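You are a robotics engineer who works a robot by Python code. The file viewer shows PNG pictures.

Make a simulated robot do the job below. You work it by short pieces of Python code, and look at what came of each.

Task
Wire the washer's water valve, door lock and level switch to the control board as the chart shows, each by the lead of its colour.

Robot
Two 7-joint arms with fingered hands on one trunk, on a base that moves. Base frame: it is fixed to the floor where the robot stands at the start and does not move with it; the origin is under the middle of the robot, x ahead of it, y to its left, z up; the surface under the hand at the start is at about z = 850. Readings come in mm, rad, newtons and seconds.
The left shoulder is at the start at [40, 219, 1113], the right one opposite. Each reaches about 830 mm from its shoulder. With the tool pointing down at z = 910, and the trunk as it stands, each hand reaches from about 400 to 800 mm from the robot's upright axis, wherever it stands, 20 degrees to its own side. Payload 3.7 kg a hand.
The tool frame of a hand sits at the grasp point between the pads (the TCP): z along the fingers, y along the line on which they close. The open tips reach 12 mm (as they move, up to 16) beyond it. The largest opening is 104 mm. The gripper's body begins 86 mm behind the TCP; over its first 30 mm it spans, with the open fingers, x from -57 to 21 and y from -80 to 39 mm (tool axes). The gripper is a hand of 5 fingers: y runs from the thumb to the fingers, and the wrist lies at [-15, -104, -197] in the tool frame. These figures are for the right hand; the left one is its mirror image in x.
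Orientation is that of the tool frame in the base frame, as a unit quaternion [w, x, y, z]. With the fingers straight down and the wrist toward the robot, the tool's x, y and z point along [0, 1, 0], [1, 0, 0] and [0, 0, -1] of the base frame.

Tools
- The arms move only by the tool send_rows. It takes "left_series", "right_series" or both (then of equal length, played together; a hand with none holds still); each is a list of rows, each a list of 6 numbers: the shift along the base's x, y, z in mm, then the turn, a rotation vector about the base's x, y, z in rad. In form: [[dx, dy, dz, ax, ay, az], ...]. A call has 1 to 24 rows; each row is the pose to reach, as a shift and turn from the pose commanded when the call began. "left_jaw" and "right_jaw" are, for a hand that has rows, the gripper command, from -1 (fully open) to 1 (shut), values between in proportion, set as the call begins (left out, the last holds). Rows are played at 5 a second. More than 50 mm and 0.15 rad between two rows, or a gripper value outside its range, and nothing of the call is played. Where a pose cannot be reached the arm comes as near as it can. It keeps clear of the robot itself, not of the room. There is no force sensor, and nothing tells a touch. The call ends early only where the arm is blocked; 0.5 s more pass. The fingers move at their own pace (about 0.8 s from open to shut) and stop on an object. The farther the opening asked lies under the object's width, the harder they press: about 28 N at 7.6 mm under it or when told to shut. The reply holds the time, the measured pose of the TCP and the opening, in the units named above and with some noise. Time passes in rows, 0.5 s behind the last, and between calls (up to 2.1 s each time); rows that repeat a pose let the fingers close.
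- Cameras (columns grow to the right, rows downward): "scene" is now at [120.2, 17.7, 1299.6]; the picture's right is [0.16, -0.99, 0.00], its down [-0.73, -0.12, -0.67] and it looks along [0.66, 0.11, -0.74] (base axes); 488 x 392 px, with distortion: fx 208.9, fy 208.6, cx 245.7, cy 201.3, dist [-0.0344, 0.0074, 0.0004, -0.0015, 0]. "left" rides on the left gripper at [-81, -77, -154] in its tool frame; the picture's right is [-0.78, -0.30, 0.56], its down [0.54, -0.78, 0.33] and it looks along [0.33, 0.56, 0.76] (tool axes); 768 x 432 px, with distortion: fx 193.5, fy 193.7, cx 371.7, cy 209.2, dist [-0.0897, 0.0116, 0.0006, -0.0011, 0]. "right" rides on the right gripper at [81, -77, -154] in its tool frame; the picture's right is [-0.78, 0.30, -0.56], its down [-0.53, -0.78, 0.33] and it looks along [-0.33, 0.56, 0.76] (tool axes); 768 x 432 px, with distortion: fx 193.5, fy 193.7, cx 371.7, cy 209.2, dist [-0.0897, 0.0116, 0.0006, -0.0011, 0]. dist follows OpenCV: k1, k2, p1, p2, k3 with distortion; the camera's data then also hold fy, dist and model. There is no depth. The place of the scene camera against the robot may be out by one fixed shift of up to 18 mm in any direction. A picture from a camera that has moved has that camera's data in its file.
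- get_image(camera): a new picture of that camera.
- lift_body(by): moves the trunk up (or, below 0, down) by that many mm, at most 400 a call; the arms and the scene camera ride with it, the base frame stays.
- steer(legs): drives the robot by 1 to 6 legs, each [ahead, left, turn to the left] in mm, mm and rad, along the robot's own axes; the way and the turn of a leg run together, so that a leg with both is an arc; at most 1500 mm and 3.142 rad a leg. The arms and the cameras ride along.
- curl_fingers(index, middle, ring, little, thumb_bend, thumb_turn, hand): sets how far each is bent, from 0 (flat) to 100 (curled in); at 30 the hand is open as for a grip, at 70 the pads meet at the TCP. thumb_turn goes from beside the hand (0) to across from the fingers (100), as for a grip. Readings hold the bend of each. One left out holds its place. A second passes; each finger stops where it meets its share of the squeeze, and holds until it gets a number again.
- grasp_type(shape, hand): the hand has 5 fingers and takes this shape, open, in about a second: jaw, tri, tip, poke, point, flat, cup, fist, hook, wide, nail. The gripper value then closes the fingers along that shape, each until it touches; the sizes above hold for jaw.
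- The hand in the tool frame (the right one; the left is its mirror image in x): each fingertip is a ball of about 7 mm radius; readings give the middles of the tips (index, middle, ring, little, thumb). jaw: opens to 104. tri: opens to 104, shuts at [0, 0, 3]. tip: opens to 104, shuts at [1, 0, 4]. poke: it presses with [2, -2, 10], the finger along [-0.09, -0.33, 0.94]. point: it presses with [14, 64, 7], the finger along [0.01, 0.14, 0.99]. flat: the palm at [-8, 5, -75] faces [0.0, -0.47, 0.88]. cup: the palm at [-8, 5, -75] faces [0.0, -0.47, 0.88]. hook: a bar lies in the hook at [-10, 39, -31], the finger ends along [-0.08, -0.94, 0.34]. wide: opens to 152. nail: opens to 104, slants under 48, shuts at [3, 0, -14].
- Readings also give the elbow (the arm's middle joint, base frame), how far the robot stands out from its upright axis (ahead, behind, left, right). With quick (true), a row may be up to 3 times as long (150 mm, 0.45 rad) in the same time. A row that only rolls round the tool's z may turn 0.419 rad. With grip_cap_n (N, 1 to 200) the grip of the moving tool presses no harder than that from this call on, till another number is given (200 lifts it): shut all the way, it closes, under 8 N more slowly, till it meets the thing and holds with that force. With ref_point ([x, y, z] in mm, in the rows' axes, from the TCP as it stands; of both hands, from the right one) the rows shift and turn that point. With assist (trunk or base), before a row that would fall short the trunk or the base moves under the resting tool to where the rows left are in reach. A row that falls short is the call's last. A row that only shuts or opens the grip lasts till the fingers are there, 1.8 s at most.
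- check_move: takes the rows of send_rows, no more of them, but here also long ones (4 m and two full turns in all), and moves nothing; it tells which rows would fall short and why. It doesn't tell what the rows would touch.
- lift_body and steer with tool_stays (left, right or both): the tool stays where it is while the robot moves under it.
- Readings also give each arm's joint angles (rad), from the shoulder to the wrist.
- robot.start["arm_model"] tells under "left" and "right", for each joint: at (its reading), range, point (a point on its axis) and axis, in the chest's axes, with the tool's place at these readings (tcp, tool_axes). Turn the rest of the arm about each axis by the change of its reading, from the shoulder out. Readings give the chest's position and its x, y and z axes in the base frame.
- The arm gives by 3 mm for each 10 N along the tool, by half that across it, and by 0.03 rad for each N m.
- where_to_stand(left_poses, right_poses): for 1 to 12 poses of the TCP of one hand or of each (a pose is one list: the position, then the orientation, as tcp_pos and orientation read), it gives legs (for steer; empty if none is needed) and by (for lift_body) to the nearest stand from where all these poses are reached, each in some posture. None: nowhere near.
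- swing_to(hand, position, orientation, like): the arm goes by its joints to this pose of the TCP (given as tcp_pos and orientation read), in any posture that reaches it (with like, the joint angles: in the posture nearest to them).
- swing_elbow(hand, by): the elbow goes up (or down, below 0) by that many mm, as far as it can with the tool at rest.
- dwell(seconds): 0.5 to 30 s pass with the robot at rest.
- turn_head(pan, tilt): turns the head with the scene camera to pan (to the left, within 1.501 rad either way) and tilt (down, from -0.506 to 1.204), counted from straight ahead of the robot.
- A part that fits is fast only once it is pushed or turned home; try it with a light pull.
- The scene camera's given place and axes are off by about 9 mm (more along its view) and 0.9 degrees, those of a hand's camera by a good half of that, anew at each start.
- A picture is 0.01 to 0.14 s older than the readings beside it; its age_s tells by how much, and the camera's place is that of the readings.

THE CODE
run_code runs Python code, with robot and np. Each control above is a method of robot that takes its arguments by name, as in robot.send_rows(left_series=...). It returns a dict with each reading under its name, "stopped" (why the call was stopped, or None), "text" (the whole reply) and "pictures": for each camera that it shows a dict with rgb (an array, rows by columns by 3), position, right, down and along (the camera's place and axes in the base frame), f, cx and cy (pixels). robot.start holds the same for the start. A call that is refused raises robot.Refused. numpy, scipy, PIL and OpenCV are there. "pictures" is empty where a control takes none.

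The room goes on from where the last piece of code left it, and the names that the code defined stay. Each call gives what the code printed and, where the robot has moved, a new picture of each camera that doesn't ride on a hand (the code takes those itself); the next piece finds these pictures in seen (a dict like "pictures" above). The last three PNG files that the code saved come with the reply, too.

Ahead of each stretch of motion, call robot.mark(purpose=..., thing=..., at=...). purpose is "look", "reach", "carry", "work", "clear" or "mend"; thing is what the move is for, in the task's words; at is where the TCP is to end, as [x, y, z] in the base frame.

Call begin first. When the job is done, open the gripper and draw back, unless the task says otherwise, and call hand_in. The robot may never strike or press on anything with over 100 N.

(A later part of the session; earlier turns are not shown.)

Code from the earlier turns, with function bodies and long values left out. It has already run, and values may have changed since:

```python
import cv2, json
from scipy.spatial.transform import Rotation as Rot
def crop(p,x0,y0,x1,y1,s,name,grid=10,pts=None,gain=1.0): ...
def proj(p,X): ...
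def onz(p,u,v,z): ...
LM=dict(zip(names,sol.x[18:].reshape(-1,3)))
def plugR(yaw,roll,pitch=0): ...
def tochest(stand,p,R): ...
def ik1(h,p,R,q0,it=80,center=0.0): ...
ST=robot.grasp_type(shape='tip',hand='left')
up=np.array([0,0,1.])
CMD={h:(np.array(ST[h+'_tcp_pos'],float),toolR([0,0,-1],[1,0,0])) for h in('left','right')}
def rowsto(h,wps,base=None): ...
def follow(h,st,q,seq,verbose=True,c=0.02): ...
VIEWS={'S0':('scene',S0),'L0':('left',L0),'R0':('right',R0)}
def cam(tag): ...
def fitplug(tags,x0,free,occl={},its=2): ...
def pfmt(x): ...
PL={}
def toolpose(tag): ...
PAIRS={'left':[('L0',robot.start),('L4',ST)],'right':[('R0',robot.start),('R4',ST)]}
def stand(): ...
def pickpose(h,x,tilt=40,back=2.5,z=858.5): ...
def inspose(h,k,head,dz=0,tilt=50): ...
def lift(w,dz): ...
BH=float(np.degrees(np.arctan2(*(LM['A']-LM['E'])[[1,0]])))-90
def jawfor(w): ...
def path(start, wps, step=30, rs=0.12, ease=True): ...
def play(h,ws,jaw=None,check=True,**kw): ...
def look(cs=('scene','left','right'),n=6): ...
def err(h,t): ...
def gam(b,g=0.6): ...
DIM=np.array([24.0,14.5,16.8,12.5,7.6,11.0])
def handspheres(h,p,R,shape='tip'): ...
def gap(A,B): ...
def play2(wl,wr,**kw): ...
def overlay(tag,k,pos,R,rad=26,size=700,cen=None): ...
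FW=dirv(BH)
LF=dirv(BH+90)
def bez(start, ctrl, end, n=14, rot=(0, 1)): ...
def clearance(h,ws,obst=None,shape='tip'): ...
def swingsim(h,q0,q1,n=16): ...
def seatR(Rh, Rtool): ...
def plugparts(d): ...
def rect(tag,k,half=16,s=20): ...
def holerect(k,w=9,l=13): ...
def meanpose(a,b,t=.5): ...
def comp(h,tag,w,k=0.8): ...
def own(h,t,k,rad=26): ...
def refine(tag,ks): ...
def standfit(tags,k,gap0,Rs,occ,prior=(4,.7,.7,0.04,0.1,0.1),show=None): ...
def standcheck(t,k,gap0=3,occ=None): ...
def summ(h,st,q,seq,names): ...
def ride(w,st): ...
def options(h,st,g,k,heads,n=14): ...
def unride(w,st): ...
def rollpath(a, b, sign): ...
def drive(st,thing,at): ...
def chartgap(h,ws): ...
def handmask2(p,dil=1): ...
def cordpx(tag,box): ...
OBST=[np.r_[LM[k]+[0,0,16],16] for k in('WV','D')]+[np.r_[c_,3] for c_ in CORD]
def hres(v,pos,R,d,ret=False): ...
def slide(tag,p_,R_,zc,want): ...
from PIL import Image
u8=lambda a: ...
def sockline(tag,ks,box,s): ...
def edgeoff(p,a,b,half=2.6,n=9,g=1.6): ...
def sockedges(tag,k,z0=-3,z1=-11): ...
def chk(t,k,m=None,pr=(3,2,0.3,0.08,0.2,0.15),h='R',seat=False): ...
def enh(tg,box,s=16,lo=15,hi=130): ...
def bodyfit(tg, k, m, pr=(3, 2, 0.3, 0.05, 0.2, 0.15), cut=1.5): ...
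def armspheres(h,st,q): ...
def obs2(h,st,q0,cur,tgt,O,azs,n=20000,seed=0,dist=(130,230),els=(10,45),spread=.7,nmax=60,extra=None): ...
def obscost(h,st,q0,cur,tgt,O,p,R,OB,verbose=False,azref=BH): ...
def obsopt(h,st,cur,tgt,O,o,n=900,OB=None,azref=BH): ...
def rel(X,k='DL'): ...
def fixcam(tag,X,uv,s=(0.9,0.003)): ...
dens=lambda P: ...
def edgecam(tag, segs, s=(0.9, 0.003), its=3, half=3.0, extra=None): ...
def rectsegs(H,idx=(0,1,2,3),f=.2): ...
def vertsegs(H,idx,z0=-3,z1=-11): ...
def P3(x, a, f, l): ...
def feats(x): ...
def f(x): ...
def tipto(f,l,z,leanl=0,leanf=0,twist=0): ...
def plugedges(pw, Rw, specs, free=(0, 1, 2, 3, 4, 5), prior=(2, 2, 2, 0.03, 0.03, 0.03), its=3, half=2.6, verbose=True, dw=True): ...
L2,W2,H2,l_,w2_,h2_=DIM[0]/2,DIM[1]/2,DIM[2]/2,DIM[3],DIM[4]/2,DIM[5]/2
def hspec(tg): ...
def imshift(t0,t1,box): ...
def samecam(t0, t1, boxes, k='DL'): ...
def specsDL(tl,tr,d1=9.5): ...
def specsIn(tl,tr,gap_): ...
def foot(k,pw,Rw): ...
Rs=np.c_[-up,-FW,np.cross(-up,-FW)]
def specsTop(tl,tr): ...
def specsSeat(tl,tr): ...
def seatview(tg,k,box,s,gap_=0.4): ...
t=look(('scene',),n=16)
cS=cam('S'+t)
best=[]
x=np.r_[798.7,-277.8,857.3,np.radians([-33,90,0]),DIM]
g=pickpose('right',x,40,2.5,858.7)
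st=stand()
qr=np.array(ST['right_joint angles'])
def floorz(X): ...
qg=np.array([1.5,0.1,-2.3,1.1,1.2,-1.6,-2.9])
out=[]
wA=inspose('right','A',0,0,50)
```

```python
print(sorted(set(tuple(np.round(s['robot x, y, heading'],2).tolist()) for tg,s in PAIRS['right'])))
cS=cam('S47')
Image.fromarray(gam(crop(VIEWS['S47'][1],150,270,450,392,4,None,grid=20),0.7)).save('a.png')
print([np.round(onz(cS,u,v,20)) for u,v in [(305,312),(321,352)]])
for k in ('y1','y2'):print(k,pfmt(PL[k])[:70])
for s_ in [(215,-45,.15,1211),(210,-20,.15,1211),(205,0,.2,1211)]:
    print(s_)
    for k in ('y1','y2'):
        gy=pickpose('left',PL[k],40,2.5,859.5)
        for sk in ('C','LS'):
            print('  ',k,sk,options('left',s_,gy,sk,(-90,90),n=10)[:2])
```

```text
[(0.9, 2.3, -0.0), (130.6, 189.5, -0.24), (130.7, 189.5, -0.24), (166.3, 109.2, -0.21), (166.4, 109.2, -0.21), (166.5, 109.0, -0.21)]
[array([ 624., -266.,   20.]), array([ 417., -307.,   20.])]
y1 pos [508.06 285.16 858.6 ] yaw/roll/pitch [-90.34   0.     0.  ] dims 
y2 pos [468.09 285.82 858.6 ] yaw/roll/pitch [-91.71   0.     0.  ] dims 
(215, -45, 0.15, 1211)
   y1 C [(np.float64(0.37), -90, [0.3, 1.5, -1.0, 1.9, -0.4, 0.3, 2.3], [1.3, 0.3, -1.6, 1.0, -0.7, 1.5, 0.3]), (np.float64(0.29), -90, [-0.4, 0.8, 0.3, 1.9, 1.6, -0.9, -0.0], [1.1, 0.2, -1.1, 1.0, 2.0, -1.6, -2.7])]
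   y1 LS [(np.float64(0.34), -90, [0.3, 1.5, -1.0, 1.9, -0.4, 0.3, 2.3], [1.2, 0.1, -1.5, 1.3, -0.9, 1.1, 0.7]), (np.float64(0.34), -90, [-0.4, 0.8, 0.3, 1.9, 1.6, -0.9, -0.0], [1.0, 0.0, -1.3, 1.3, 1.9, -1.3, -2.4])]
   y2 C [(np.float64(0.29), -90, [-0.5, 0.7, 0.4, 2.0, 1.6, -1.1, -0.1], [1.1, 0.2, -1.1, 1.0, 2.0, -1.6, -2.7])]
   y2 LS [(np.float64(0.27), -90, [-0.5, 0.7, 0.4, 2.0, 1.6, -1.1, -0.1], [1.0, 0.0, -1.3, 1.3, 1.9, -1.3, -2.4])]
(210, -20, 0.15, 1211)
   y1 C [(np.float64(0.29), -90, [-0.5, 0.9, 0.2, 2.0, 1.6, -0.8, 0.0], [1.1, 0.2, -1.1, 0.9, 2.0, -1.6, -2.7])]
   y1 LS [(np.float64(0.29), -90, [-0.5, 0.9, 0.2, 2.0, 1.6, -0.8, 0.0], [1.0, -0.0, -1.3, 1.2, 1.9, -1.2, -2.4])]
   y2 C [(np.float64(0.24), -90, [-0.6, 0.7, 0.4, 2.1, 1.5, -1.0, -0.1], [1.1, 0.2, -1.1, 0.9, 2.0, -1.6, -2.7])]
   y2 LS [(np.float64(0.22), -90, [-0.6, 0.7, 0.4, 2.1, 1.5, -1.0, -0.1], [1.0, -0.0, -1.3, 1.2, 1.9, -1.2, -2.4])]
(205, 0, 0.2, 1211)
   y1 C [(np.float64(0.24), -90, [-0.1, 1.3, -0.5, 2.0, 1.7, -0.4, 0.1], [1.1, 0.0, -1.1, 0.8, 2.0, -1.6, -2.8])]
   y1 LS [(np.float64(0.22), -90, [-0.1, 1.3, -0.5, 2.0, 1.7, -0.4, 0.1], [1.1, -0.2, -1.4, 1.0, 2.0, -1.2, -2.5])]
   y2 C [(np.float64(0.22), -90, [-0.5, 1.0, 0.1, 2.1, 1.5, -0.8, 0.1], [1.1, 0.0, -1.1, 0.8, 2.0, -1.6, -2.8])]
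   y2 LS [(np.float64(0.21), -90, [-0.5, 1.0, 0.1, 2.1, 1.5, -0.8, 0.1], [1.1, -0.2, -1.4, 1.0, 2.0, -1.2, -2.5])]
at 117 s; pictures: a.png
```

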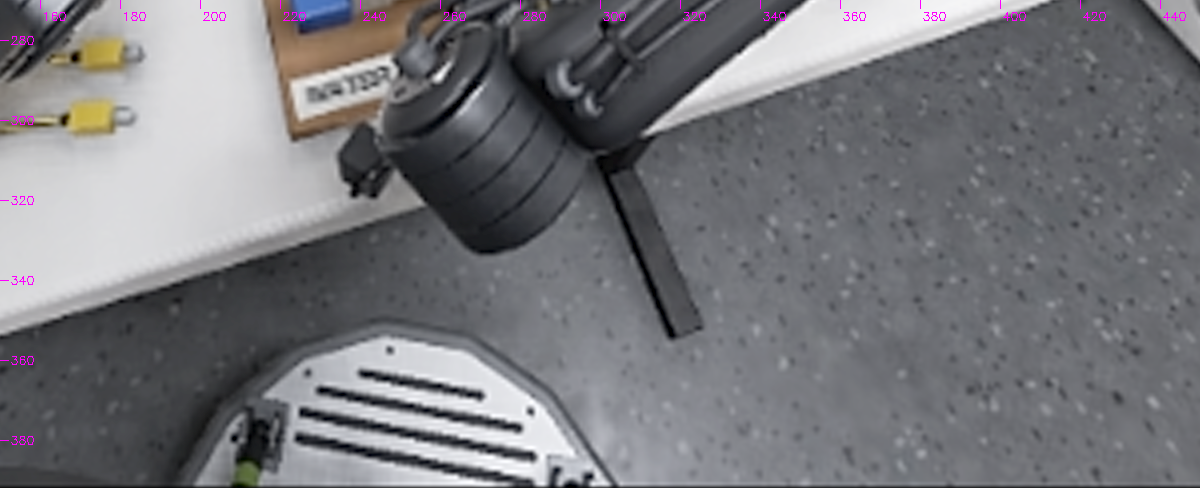

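```python
P=[(194,390),(203,375),(215,363),(232,353.5),(246,349.5),(266,353.5),(288,368),(303,389)]
for z in (100,150,200,250,300,350):
    X=np.array([onz(cS,u,v,z) for u,v in P]);r=np.linalg.norm(X[:,:2]-[166.4,109.2],axis=1);print(z,np.round(r))
out=[]
for s_ in [(215,-10,.15,1211),(212,-10,.25,1211),(215,-25,.2,1211),(205,10,.25,1211),(210,-25,.12,1211)]:
    q,e,m,pts=ik1('right',*tochest(s_,*g),qg,50,.03)
    wD=inspose('right','D',-90,3,22)
    o=follow('right',s_,q,[g,lift(g,100)]+rollpath(lift(g,100),lift(wA,60),1)[1:]+[wA],False)
    qd,e2,m2,_=ik1('right',*tochest(s_,*wD),qr,50,.03)
    print(s_,'foot',round(np.hypot(412-s_[0],-287-s_[1])),'pick %.2f'%m,'A',[round(a[0],2) for a in o],'D %.2f'%m2,np.round(qd,1),[options('left',s_,pickpose('left',PL['y1'],40,2.5,859.5),sk,(-90,),n=8)[0][0] for sk in('C','LS')])
```

```text
100 [280. 279. 275. 272. 277. 276. 281. 286.]
150 [271. 271. 268. 266. 271. 269. 274. 277.]
200 [262. 263. 261. 260. 265. 263. 266. 268.]
250 [254. 256. 255. 254. 259. 257. 259. 259.]
300 [245. 248. 248. 248. 253. 250. 251. 250.]
350 [237. 241. 241. 242. 247. 244. 244. 241.]
(215, -10, 0.15, 1211) foot 340 pick 0.27 A [np.float64(0.24), np.float64(0.27), np.float64(0.37), np.float64(0.4)] D 0.43 [ 1.6  0.5 -1.9  2.   0.7 -1.6  1.4] [np.float64(0.27), np.float64(0.25)]
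(212, -10, 0.25, 1211) foot 342 pick 0.31 A [np.float64(0.23), np.float64(0.25), np.float64(0.3), np.float64(0.33)] D 0.41 [ 1.6  0.6 -1.9  2.   0.7 -1.6  1.5] [np.float64(0.22), np.float64(0.2)]
(215, -25, 0.2, 1211) foot 328 pick 0.31 A [np.float64(0.24), np.float64(0.25), np.float64(0.36), np.float64(0.39)] D 0.42 [ 1.6  0.5 -1.9  2.   0.8 -1.6  1.5] [np.float64(0.27), np.float64(0.32)]
(205, 10, 0.25, 1211) foot 362 pick 0.28 A [np.float64(0.24), np.float64(0.25), np.float64(0.28), np.float64(0.31)] D 0.42 [ 1.5  0.7 -1.9  2.1  0.7 -1.6  1.4] [np.float64(0.19), np.float64(0.13)]
(210, -25, 0.12, 1211) foot 331 pick 0.25 A [np.float64(0.22), np.float64(0.27), np.float64(0.44), np.float64(0.47)] D 0.45 [ 1.5  0.4 -1.9  1.9  0.8 -1.6  1.4] [np.float64(0.31), np.float64(0.29)]
at 117 s; pictures: none, as the robot has not moved
```

```python
S2=(208,-15,.15,1211);st=stand()
wD=inspose('right','D',-90,3,22)
cl,cr=CMD['left'],CMD['right']
wl=unride((np.array([525,335,1045.]),cl[1]),S2)
hovD=(wD[0]+np.array([0,0,105])+18*LF,wD[1]);wr=unride(hovD,S2);wr=(wr[0],Rot.from_euler('z',-.15).as_matrix()@cr[1]);print(np.round(wl[0]),np.round(wr[0]))
wsl=path(cl,bez(cl,[cl[0]+200*LF+15*FW+15*up,wl[0]+[50,-90,25]],wl,n=16,rot=(.3,1)),step=42)
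up1=(cr[0]-cr[1][:,2]*45,cr[1])
wsr=[lift(cr,-1.5)]*3+path(lift(cr,-1.5),bez(cr,[up1[0],up1[0]+[0,0,45]],wr,n=12,rot=(.4,1)),step=17)
n_=max(len(wsl),len(wsr));wsl+=[wsl[-1]]*(n_-len(wsl));wsr+=[wsr[-1]]*(n_-len(wsr))
ql=np.array(ST['left_joint angles']);qr=np.array(ST['right_joint angles'])
for a,b in zip(wsl,wsr):
    ql,e,m,_=ik1('left',*tochest(st,*a),ql,14,.02);qr,e2,m2,_=ik1('right',*tochest(st,*b),qr,14,.02)
    A_=np.vstack([handspheres('left',*a),armspheres('left',st,ql)]);B_=np.vstack([handspheres('right',*b),armspheres('right',st,qr)])
    print(np.round(a[0]),np.round(b[0]),'gap',round(gap(A_,B_)),clearance('left',[a]),chartgap('left',[a]),'m %.2f %.2f'%(m,m2))
print(robot.check_move(left_series=rowsto('left',wsl),right_series=rowsto('right',wsr))['text'][:100])
a=crop(VIEWS['L56'][1],560,380,605,425,18,None,grid=5).astype(float);Image.fromarray(u8((a-90)/(200-90)*255)).save('a.png')
```

```text
[ 586.  326. 1046.] [ 612.  -88. 1029.]
[ 643.  -81. 1066.] [571. -40. 922.] gap 29 [(41, 68)] [106] m 0.49 0.39
[ 638.  -41. 1068.] [571. -40. 922.] gap 38 [(43, 71)] [100] m 0.56 0.39
[ 634.   -1. 1070.] [571. -40. 922.] gap 44 [(81, 89)] [93] m 0.54 0.39
[ 631.   39. 1072.] [570. -37. 930.] gap 51 [(82, 110)] [85] m 0.49 0.38
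[ 628.   79. 1072.] [569. -33. 946.] gap 67 [(99, 116)] [74] m 0.43 0.37
[ 626.  119. 1072.] [570. -31. 962.] gap 94 [(98, 125)] [60] m 0.34 0.36
[ 623.  159. 1070.] [572. -32. 979.] gap 130 [(97, 143)] [44] m 0.25 0.36
[ 619.  199. 1067.] [577. -37. 994.] gap 149 [(94, 160)] [26] m 0.15 0.37
[ 614.  238. 1063.] [ 583.  -46. 1006.] gap 175 [(90, 179)] [9] m 0.04 0.39
[ 605.  277. 1057.] [ 591.  -58. 1015.] gap 209 [(84, 201)] [-5] m 0.00 0.41
[ 592.  314. 1049.] [ 600.  -70. 1022.] gap 249 [(76, 221)] [-14] m 0.00 0.44
[ 586.  326. 1046.] [ 609.  -83. 1027.] gap 270 [(73, 228)] [-15] m 0.00 0.46
[ 586.  326. 1046.] [ 612.  -88. 1029.] gap 274 [(73, 228)] [-15] m 0.00 0.47
left hand would fall short: row 10, 11, 12, 13 (row 10: joint 5, 6 at its end (1 is at the shoulder)
at 117 s; pictures: scene, a.png
```

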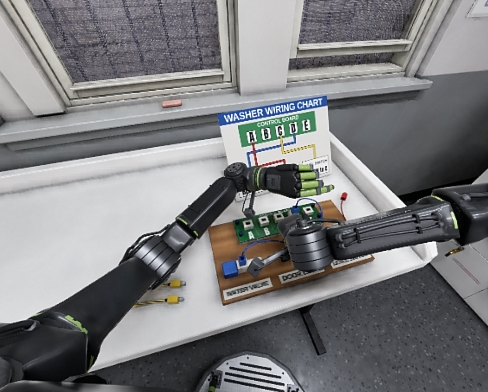

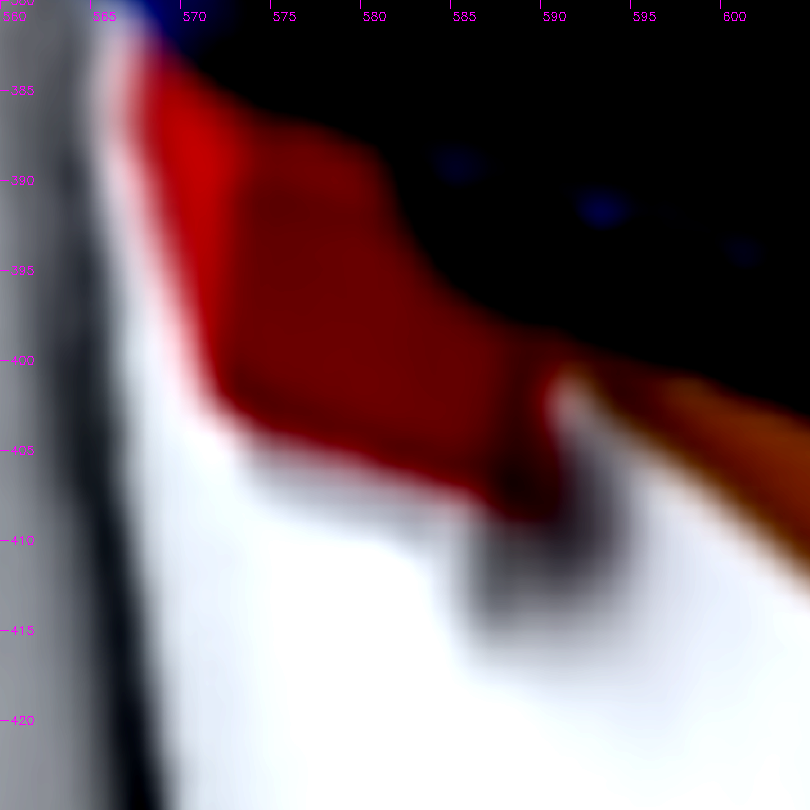

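```python
Rp=Rot.from_quat([0.835,-0.461,0.263,0.145]).as_matrix();wl=(np.array([572,345,1030.]),Rp)
wsl=path(cl,bez(cl,[cl[0]+200*LF+15*FW+10*up,wl[0]+[60,-90,35]],wl,n=16,rot=(.1,1)),step=42)
wsr=[lift(cr,-1.5)]*3+path(lift(cr,-1.5),bez(cr,[up1[0],up1[0]+[0,0,45]],wr,n=12,rot=(.4,1)),step=17)
n_=max(len(wsl),len(wsr));wsl+=[wsl[-1]]*(n_-len(wsl));wsr+=[wsr[-1]]*(n_-len(wsr))
ql=np.array(ST['left_joint angles']);qr=np.array(ST['right_joint angles']);ok=True
for a,b in zip(wsl,wsr):
    ql,e,m,_=ik1('left',*tochest(st,*a),ql,14,.02);qr,e2,m2,_=ik1('right',*tochest(st,*b),qr,14,.02)
    A_=np.vstack([handspheres('left',*a),armspheres('left',st,ql)]);B_=np.vstack([handspheres('right',*b),armspheres('right',st,qr)])
    print(np.round(a[0]),np.round(b[0]),'gap',round(gap(A_,B_)),clearance('left',[a]),chartgap('left',[a]),'m %.2f %.2f'%(m,m2));ok&=gap(A_,B_)>24 and m>.15 and chartgap('left',[a])[0]>30
if ok:
    robot.mark(purpose='clear',thing='red plug in the door lock socket',at=[float(v) for v in wr[0]])
    play2(wsl,wsr,right_jaw=jawfor(27),grip_cap_n=200)
    t=look(n=8);print(t)
    Image.fromarray(cv2.resize(u8(VIEWS['R'+t][1]['rgb']),None,fx=1.8,fy=1.8,interpolation=cv2.INTER_CUBIC)).save('b.png')
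    Image.fromarray(gam(crop(VIEWS['S'+t][1],200,170,400,320,6,None,grid=20),0.8)).save('a.png')
```

```text
[ 643.  -81. 1065.] [571. -40. 922.] gap 29 [(40, 68)] [106] m 0.49 0.39
[ 638.  -40. 1067.] [571. -40. 922.] gap 37 [(43, 71)] [100] m 0.56 0.39
[ 634.   -0. 1068.] [571. -40. 922.] gap 42 [(87, 94)] [98] m 0.57 0.39
[ 630.   40. 1068.] [570. -37. 930.] gap 49 [(99, 115)] [99] m 0.55 0.38
[ 627.   80. 1068.] [569. -33. 946.] gap 65 [(130, 111)] [102] m 0.52 0.37
[ 624.  121. 1066.] [570. -31. 962.] gap 92 [(147, 118)] [107] m 0.50 0.36
[ 621.  160. 1064.] [572. -32. 979.] gap 118 [(166, 134)] [115] m 0.48 0.36
[ 617.  196. 1061.] [577. -37. 994.] gap 134 [(181, 148)] [125] m 0.46 0.37
[ 612.  230. 1057.] [ 583.  -46. 1006.] gap 157 [(194, 163)] [136] m 0.45 0.39
[ 605.  263. 1052.] [ 591.  -58. 1015.] gap 181 [(189, 182)] [149] m 0.44 0.41
[ 595.  298. 1044.] [ 600.  -70. 1022.] gap 209 [(183, 203)] [163] m 0.44 0.44
[ 579.  333. 1034.] [ 609.  -83. 1027.] gap 245 [(173, 224)] [177] m 0.48 0.46
[ 572.  345. 1030.] [ 612.  -88. 1029.] gap 258 [(169, 232)] [182] m 0.51 0.47
t 120.5 stopped None base [166.4, 109.2, -0.207] chest [171.4, 107.9, 1213.4]
left [571.9, 349.5, 1031.4] [0.144, 0.836, -0.461, 0.262] w 29.8 q [0.382, 1.532, -0.387, 1.881, 2.381, -1.447, -2.313] tips [0.4, 22.1, 4.5] [0.1, -23.0, 3.4]
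right [611.4, -87.4, 1027.4] [0.141, 0.67, 0.717, -0.132] w 26.8 q [1.775, 0.518, -1.782, 2.068, 0.948, -1.531, 1.199] tips [0.6, 20.7, 3.5] [0.5, -21.9, 2.8]
58
at 121 s; pictures: scene, b.png, a.png
```

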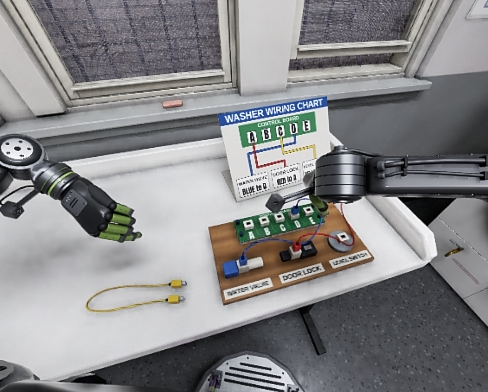

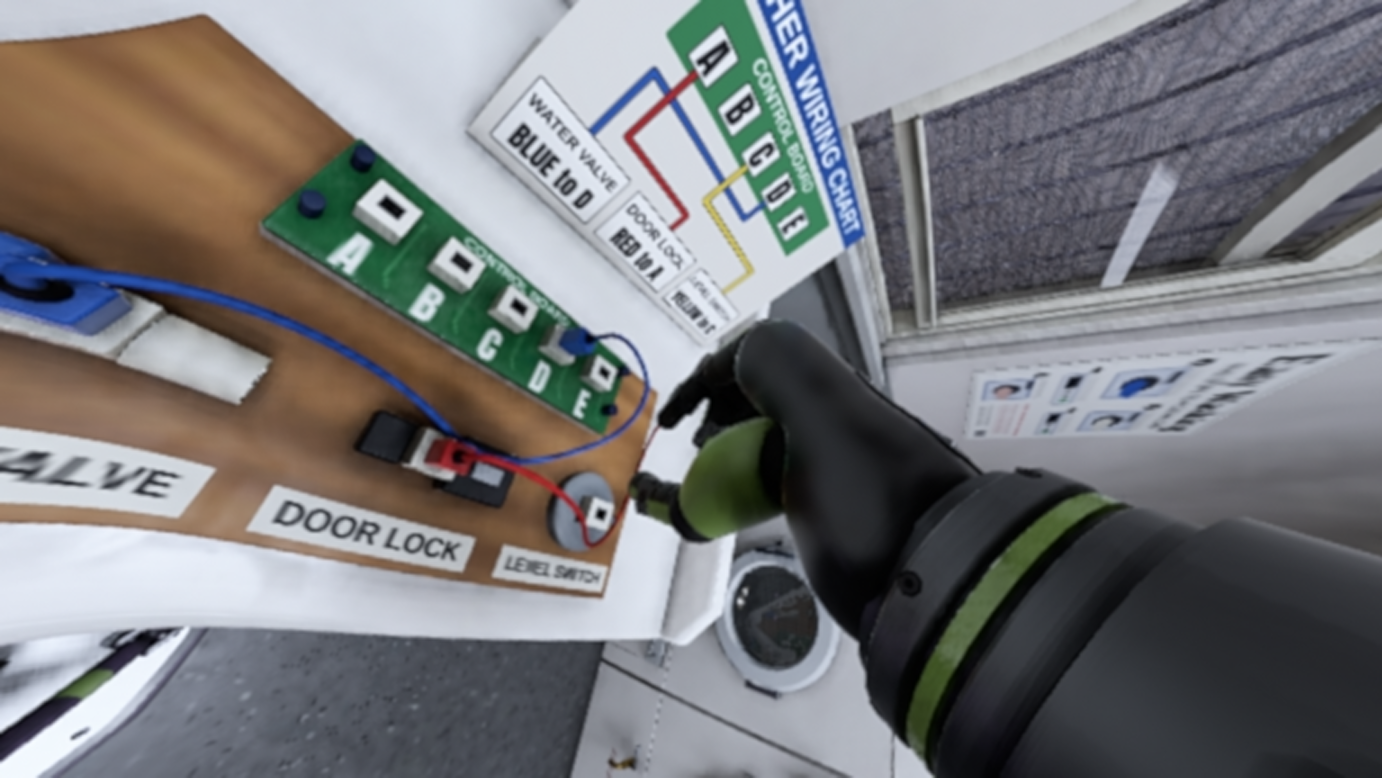

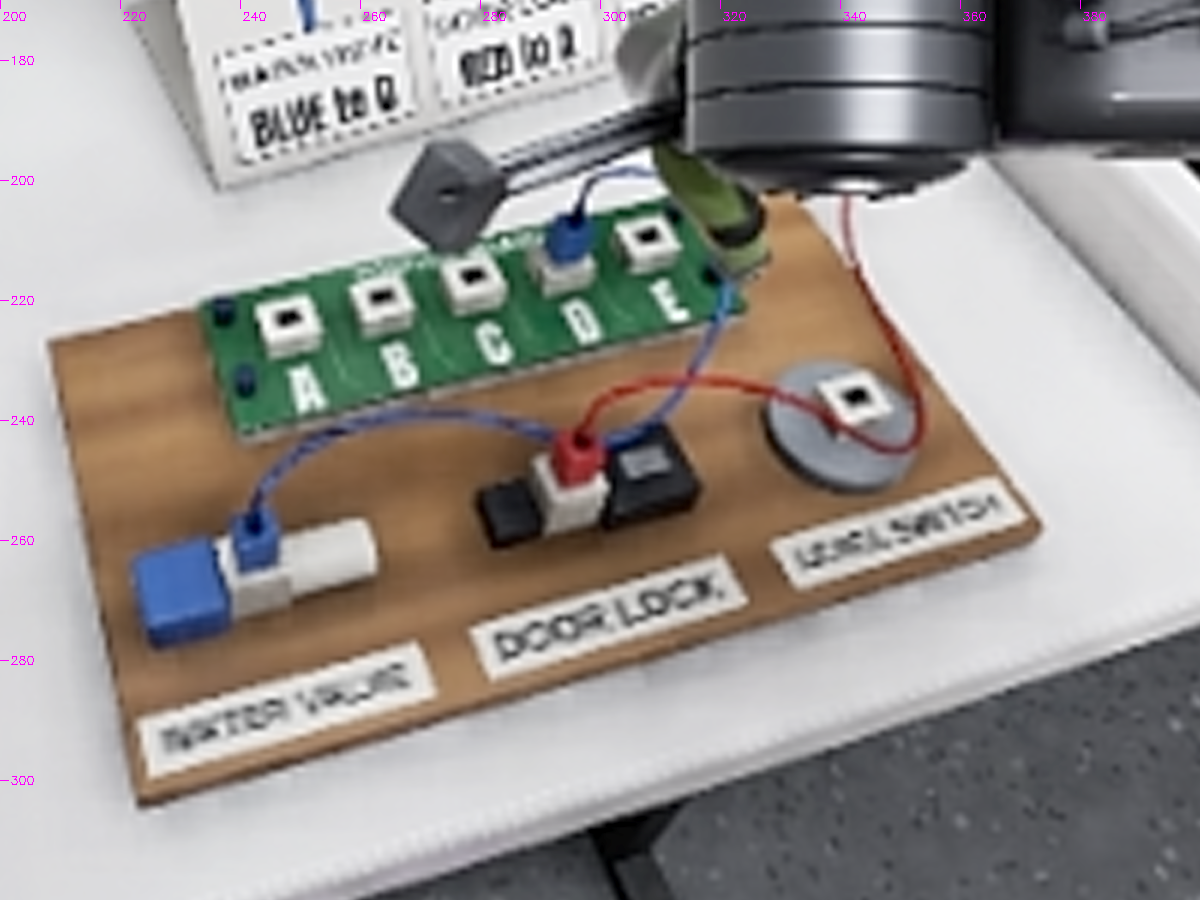

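```python
print(np.round(ride(CMD['right'],S2)[0]),np.round(ride(CMD['left'],S2)[0]))
t=drive(S2,'blue plug in socket D',ride(CMD['right'],S2)[0]);print(t)
Image.fromarray(cv2.resize(u8(VIEWS['R'+t][1]['rgb']),None,fx=1.8,fy=1.8,interpolation=cv2.INTER_CUBIC)).save('b.png')
Image.fromarray(cv2.resize(u8(VIEWS['S'+t][1]['rgb']),None,fx=2.4,fy=2.4,interpolation=cv2.INTER_CUBIC)).save('a.png')
```

```text
[ 695.  -44. 1027.] [ 506.  348. 1028.]
t 122.6 stopped None base [209.7, -16.3, 0.146] chest [213.0, -17.8, 1213.5]
left [504.9, 346.6, 1030.8] [0.095, 0.903, -0.307, 0.284] w 29.8 q [0.384, 1.532, -0.387, 1.881, 2.381, -1.447, -2.313] tips [0.4, 22.1, 4.5] [0.1, -23.0, 3.4]
right [693.6, -49.9, 1028.5] [0.16, 0.532, 0.825, -0.105] w 26.8 q [1.775, 0.518, -1.782, 2.066, 0.948, -1.531, 1.197] tips [0.6, 20.7, 3.5] [0.5, -21.9, 2.8]
59
at 123 s; pictures: scene, b.png, a.png
```

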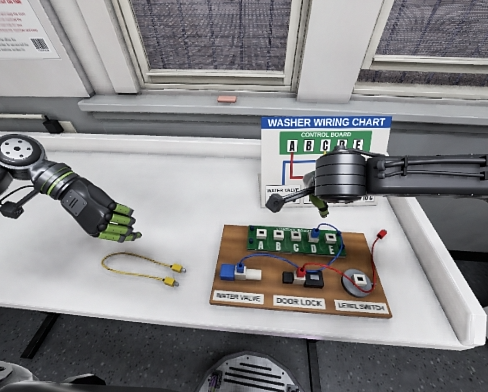

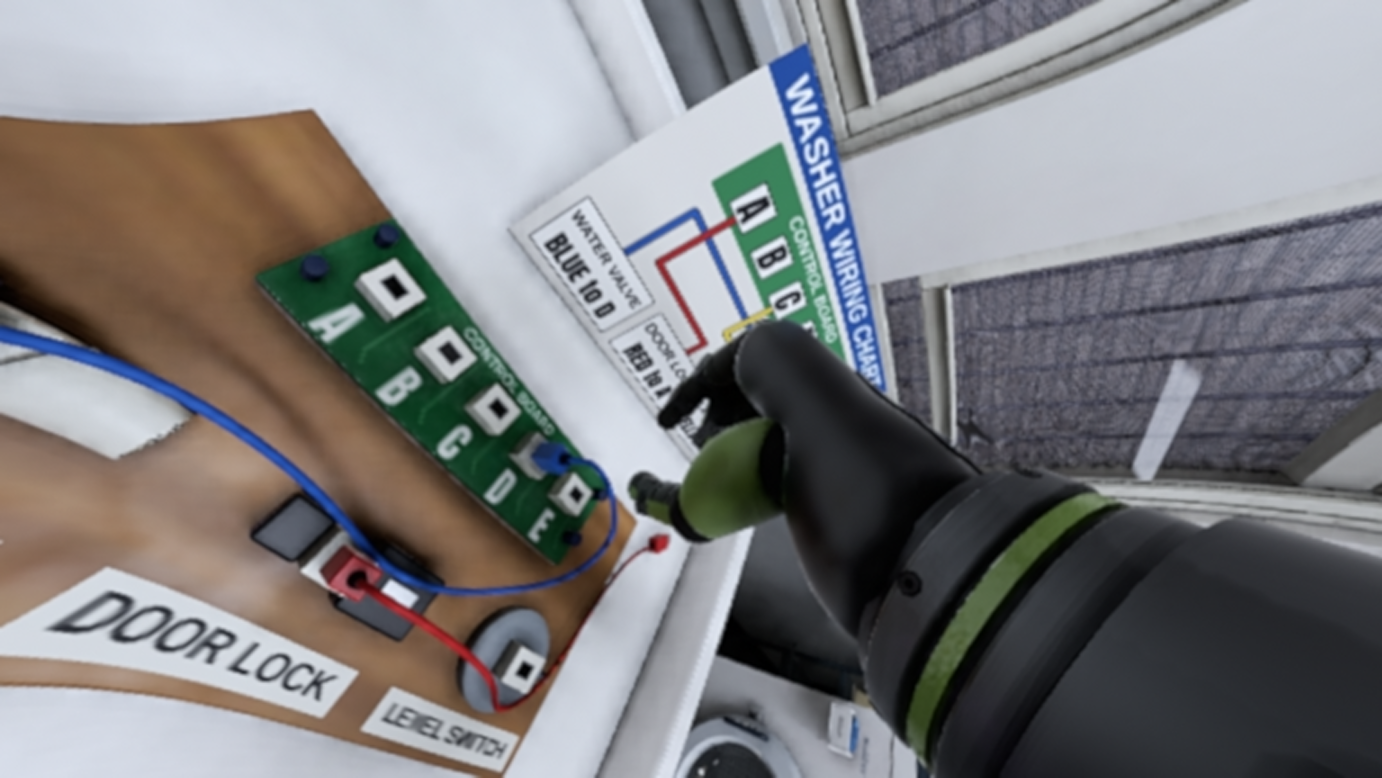

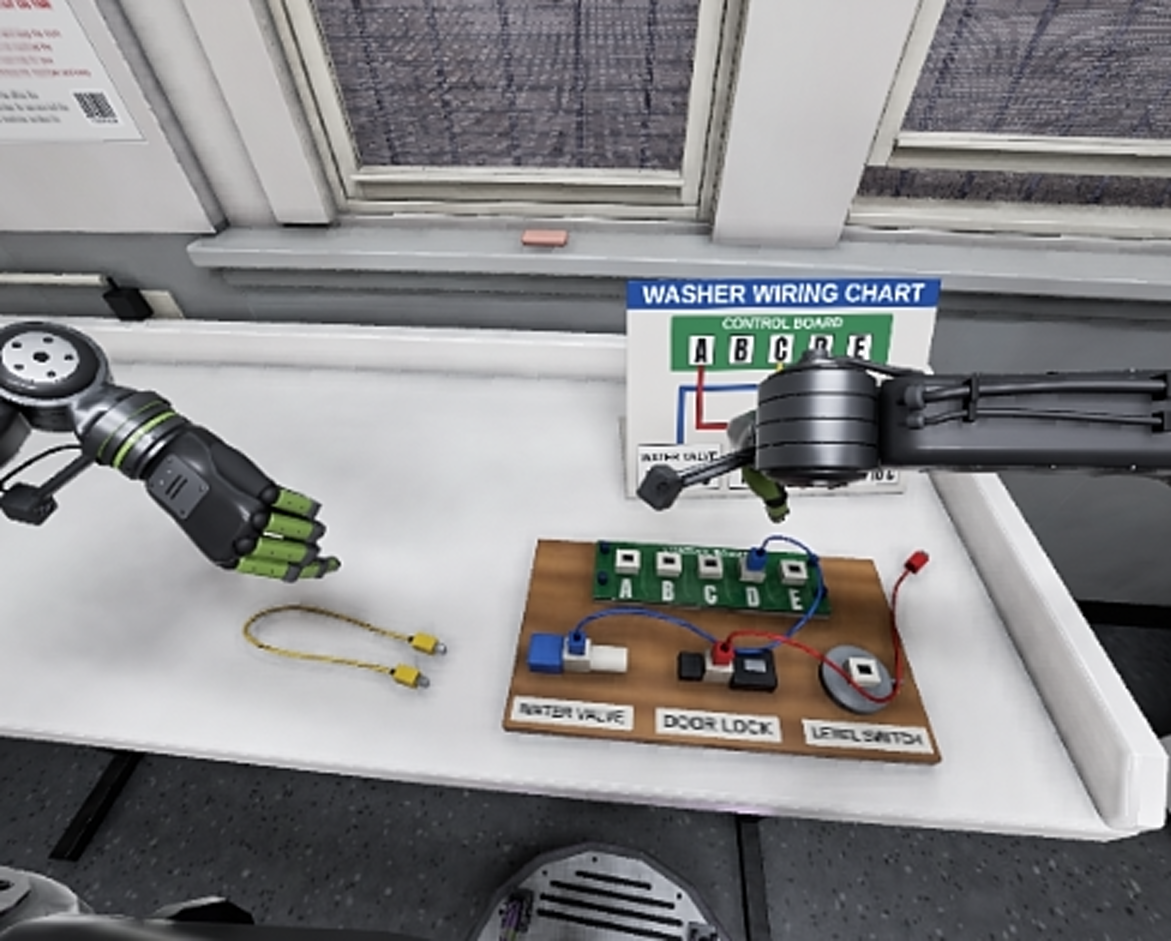

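```python
refine('R59',['A','B','C','E','LS'])
c0=CMD['right'];err('right','59')
w=comp('right','R59',inspose('right','D',-90,5.5,22),1.0)
ws=path(c0,bez(c0,[w[0]-w[1][:,2]*65],w,n=10,rot=(0,.6)),step=22)
robot.mark(purpose='mend',thing='blue plug in socket D',at=[float(v) for v in w[0]])
play('right',ws)
t=look(('right','left'),n=10);err('right',t)
refine('R'+t,['A','B','C'])
tp,tR=toolpose('R'+t);print('tips',rel(tp+np.array(ST['right_fingertips'])[[0,4]]@tR.T,'D'))
def specsOwn(tr):
    return [(tr,(L2-2,W2,H2),(0,W2,H2),.4),(tr,(0,W2,H2),(-L2+2,W2,H2),.4),(tr,(L2,W2-2,H2),(L2,-W2+2,H2),.4),(tr,(L2,-W2,H2-2),(L2,-W2,-H2+7),.4)]
pw2,Rw2=plugedges(LM['D']+(3+L2)*up,Rs,specsOwn('R'+t),half=3,prior=(.5,.5,2,.04,.04,.02));foot('D',pw2,Rw2)
Image.fromarray(np.hstack([overlay('R'+t,None,None,Rw2,30,cen=LM['D']+14*up),overlay('R'+t,'D',pw2,Rw2,30,cen=LM['D']+14*up)])).save('a.png')
Image.fromarray(cv2.resize(u8(VIEWS['R'+t][1]['rgb']),None,fx=1.8,fy=1.8,interpolation=cv2.INTER_CUBIC)).save('b.png')
```

```text
R59 A shift 2.2 [-2.18  0.23]
R59 B shift 2.36 [-2.01  0.29]
R59 C shift 2.51 [-1.8   0.39]
R59 E shift 2.66 [-1.32  0.76]
R59 LS shift 2.66 [-1.75  1.34]
dv [ 0.85 -0.17  0.91] [ 1.72  3.27 -0.23] res px [ 0.02 -0.06  0.08  0.07  0.08  0.11 -0.08 -0.08  0.07 -0.1 ]
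actual-cmd [ 0.81  0.65 -0.07] rot(mrad) [-0.83 -3.41  1.18]
t 124.1 stopped None base [209.7, -16.3, 0.146] chest [213.0, -17.5, 1214.0]
right [699.5, -61.1, 926.6] [0.148, 0.613, 0.767, -0.121] w 26.8 q [1.573, 0.45, -1.909, 1.95, 0.757, -1.552, 1.436] tips [0.6, 20.7, 3.5] [0.5, -21.9, 2.8]
actual-cmd [1.2  2.48 0.88] rot(mrad) [-2.39 -0.27  2.84]
R60 A shift 1.24 [-2.12  0.14]
R60 B shift 1.44 [-1.82  0.08]
R60 C shift 1.81 [-1.65  0.01]
dv [ 1.02 -0.08  0.09] [-0.12  1.9   0.35] res px [ 0.   -0.06  0.02  0.    0.11  0.07]
tips [[ 23.2   0.5  22.2]
 [-19.4   0.6  22.9]]
res px [-0.2  0.4  0.1 -0.3] 
str [0.04 0.06 0.05 0.13] 
sd [0.42 0.47 0.95] [1.9 1.5 1.1] blade + [0. 0.]
tip: fwd -0.26 left 0.01 up -11.74 | axis lean fwd -0.8 left -1.7 deg | twist 0.0
foot fwd -0.1 left 0.4 gap 1.4
at 124 s; pictures: scene, a.png, b.png
```

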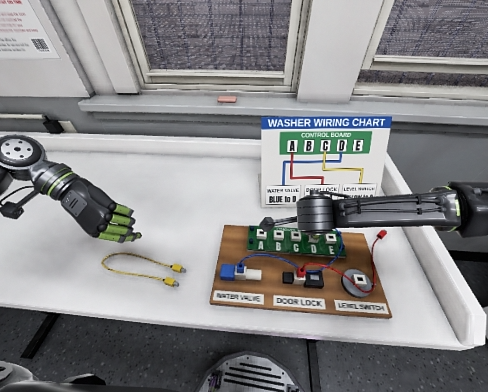

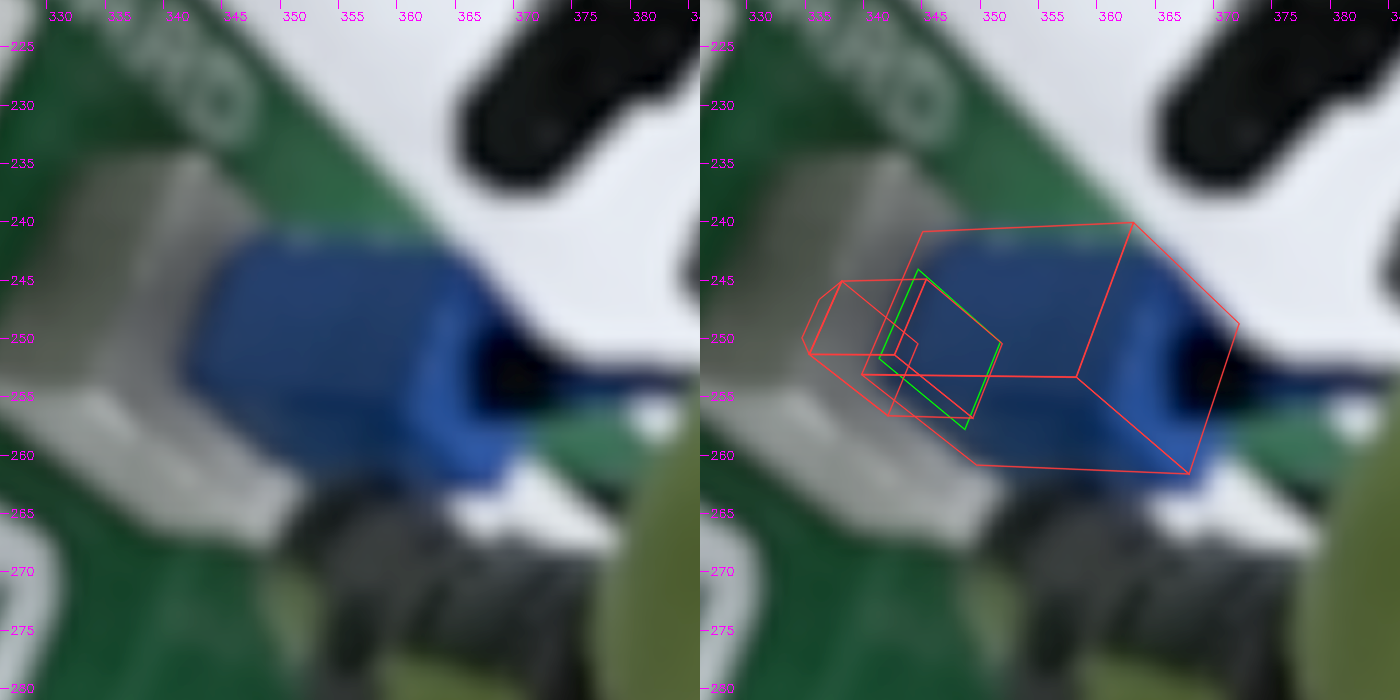

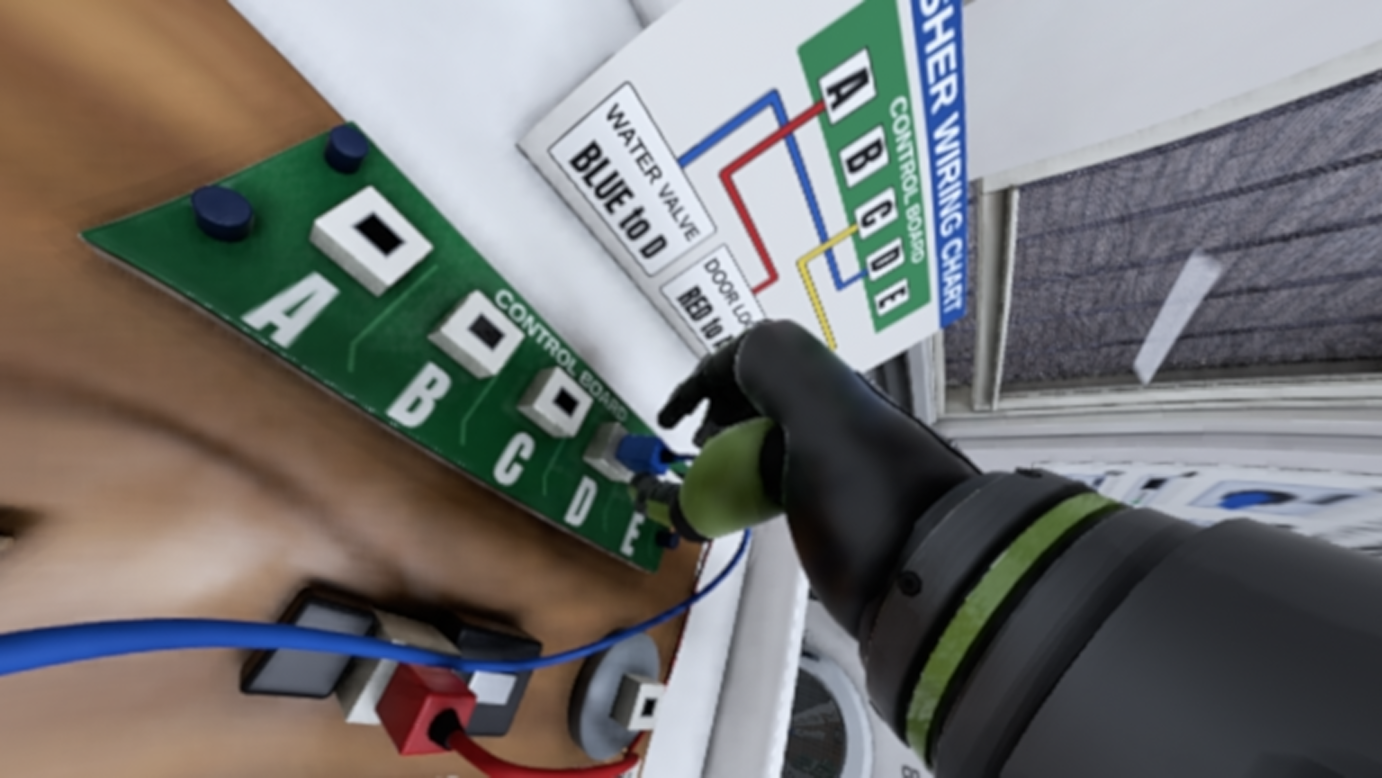

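```python
c0=CMD['right'];w=(c0[0]-1.2*FW-1.5*up-0.3*LF,c0[1])
ws=[w]*4+[(w[0]-2.4*i*up-0.25*i*FW-0.25*i*LF,w[1]) for i in range(1,7)]
robot.mark(purpose='work',thing='blue plug in socket D',at=[float(v) for v in ws[-1][0]])
play('right',ws,jaw=1,grip_cap_n=25)
t=look(('right','left'),n=10);err('right',t)
refine('R'+t,['A','B','C'])
tp,tR=toolpose('R'+t);print('tips',rel(tp+np.array(ST['right_fingertips'])[[0,4]]@tR.T,'D'))
pw2,Rw2=plugedges(LM['D']+(1.5+L2)*up,Rs,specsOwn('R'+t),half=3,prior=(.5,.5,2,.04,.04,.02));foot('D',pw2,Rw2)
Image.fromarray(np.hstack([seatview(tg,k,(lambda u,v:(u-21,v-21,u+21,v+21))(*proj(cam(tg),LM[k]+10*up)[0]),11,1.2) for tg,k in (('R60','D'),('R'+t,'D'),('R55','DL'))])).save('a.png')
```

```text
t 126.6 stopped None base [209.7, -16.3, 0.146] chest [209.5, -16.2, 1212.9]
right [697.5, -60.1, 921.5] [0.151, 0.615, 0.766, -0.114] w 7.1 q [1.555, 0.452, -1.915, 1.953, 0.726, -1.552, 1.45] tips [1.1, 10.7, 4.4] [-0.6, -12.0, 3.7]
actual-cmd [ 2.43  4.42 12.27] rot(mrad) [  2.04 -12.66   3.7 ]
R61 A shift 1.08 [ 0.9  -1.22]
R61 B shift 1.17 [ 1.08 -0.87]
R61 C shift 1.38 [ 1.07 -0.71]
dv [-0.73  0.46  0.31] [-1.06 -1.13 -0.14] res px [ 0.09  0.06 -0.09 -0.02 -0.11  0.01]
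tips [[ 11.    1.   14.7]
 [-11.7  -0.3  15.8]]
res px [ 0.1  0.1  0.1 -0.2] 
str [0.04 0.03 0.06 0.08] 
sd [0.43 0.47 0.92] [1.9 1.5 1.1] blade + [0. 0.]
tip: fwd -0.10 left 0.07 up -13.09 | axis lean fwd -0.0 left -0.9 deg | twist 0.0
foot fwd -0.1 left 0.3 gap 0.0
at 127 s; pictures: scene, a.png
```

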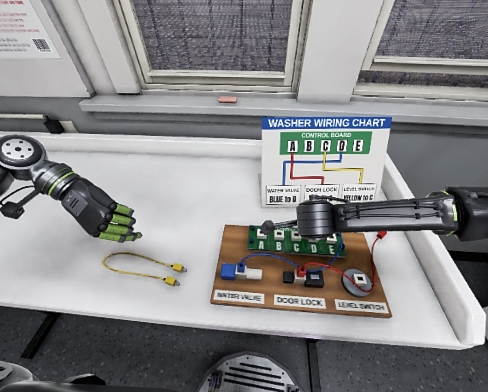

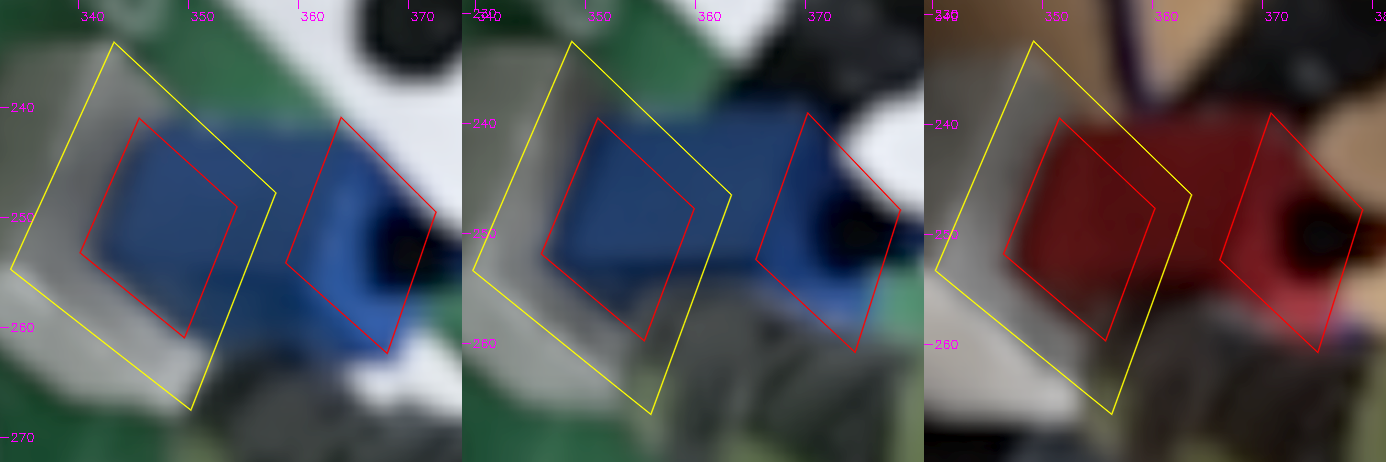

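```python
c0=CMD['right'];ws=[(c0[0]+z*up+min(z,11)*0.13*FW+min(z,11)*0.13*LF,c0[1]) for z in (5.5,11,13,15)]
robot.mark(purpose='work',thing='blue plug in socket D (light pull)',at=[float(v) for v in ws[-1][0]])
play('right',ws)
t=look(('right','scene'),n=10);err('right',t)
refine('R'+t,['A','B','C'])
pw2,Rw2=plugedges(LM['D']+(1.5+L2)*up,Rs,specsOwn('R'+t),half=3,prior=(.5,.5,2,.04,.04,.02));foot('D',pw2,Rw2)
Image.fromarray(np.hstack([seatview(tg,k,(lambda u,v:(u-21,v-21,u+21,v+21))(*proj(cam(tg),LM[k]+10*up)[0]),11,1.2) for tg,k in (('R60','D'),('R'+t,'D'),('R56','DL'))])).save('a.png')
x=PL['r2']
ims=[]
for tg in ('R59','S59','S'+t):
    u,v=proj(cam(tg),x[:3])[0];ims.append(gam(crop(VIEWS[tg][1],u-14,v-14,u+14,v+14,16,None,grid=5),.8))
Image.fromarray(np.hstack(ims)).save('b.png')
for roll in (0,45,90,135):
    x0=x.copy();x0[4]=np.radians(roll);x0[2]=850+(8.3*abs(np.cos(x0[4]))+7.15*abs(np.sin(x0[4])))
    y,r_,vs=fitplug(['R59','S59','S'+t,'S57'],x0,[0,1,3]);print(roll,pfmt(y)[:70],round(r_,2))
```

```text
t 127.8 stopped None base [209.7, -16.3, 0.146] chest [212.6, -16.1, 1212.1]
right [699.0, -62.4, 923.8] [0.147, 0.613, 0.767, -0.12] w 6.5 q [1.585, 0.45, -1.925, 1.96, 0.763, -1.545, 1.45] tips [1.5, 9.9, 3.4] [0.2, -14.0, 3.2]
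actual-cmd [ 1.65  0.32 -1.03] rot(mrad) [-2.09  0.48  4.41]
R62 A shift 1.42 [2.4  1.34]
R62 B shift 1.74 [2.1  1.09]
R62 C shift 1.93 [1.68 0.68]
dv [-0.97 -0.51 -0.45] [ 0.71 -2.06  0.52] res px [ 0.04  0.01 -0.12 -0.11 -0.05  0.05]
res px [ 0.1  0.2  0.2 -0.4] 
str [0.04 0.04 0.07 0.13] 
sd [0.43 0.47 0.94] [1.9 1.5 1.1] blade + [0. 0.]
tip: fwd -0.17 left 0.03 up -12.65 | axis lean fwd -0.5 left -1.1 deg | twist -0.0
foot fwd -0.1 left 0.3 gap 0.4
0 pos [ 798.79 -278.1   858.3 ] yaw/roll/pitch [-35.04   0.     0.  ] di 26.77
45 pos [ 794.84 -275.05  860.92] yaw/roll/pitch [-34.17  45.     0.  ] di 27.13
90 pos [ 798.89 -277.97  857.15] yaw/roll/pitch [-35.07  90.     0.  ] di 25.36
135 pos [ 794.56 -275.13  860.92] yaw/roll/pitch [-35.24 135.     0.  ] di 28.66
at 128 s; pictures: scene, a.png, b.png
```

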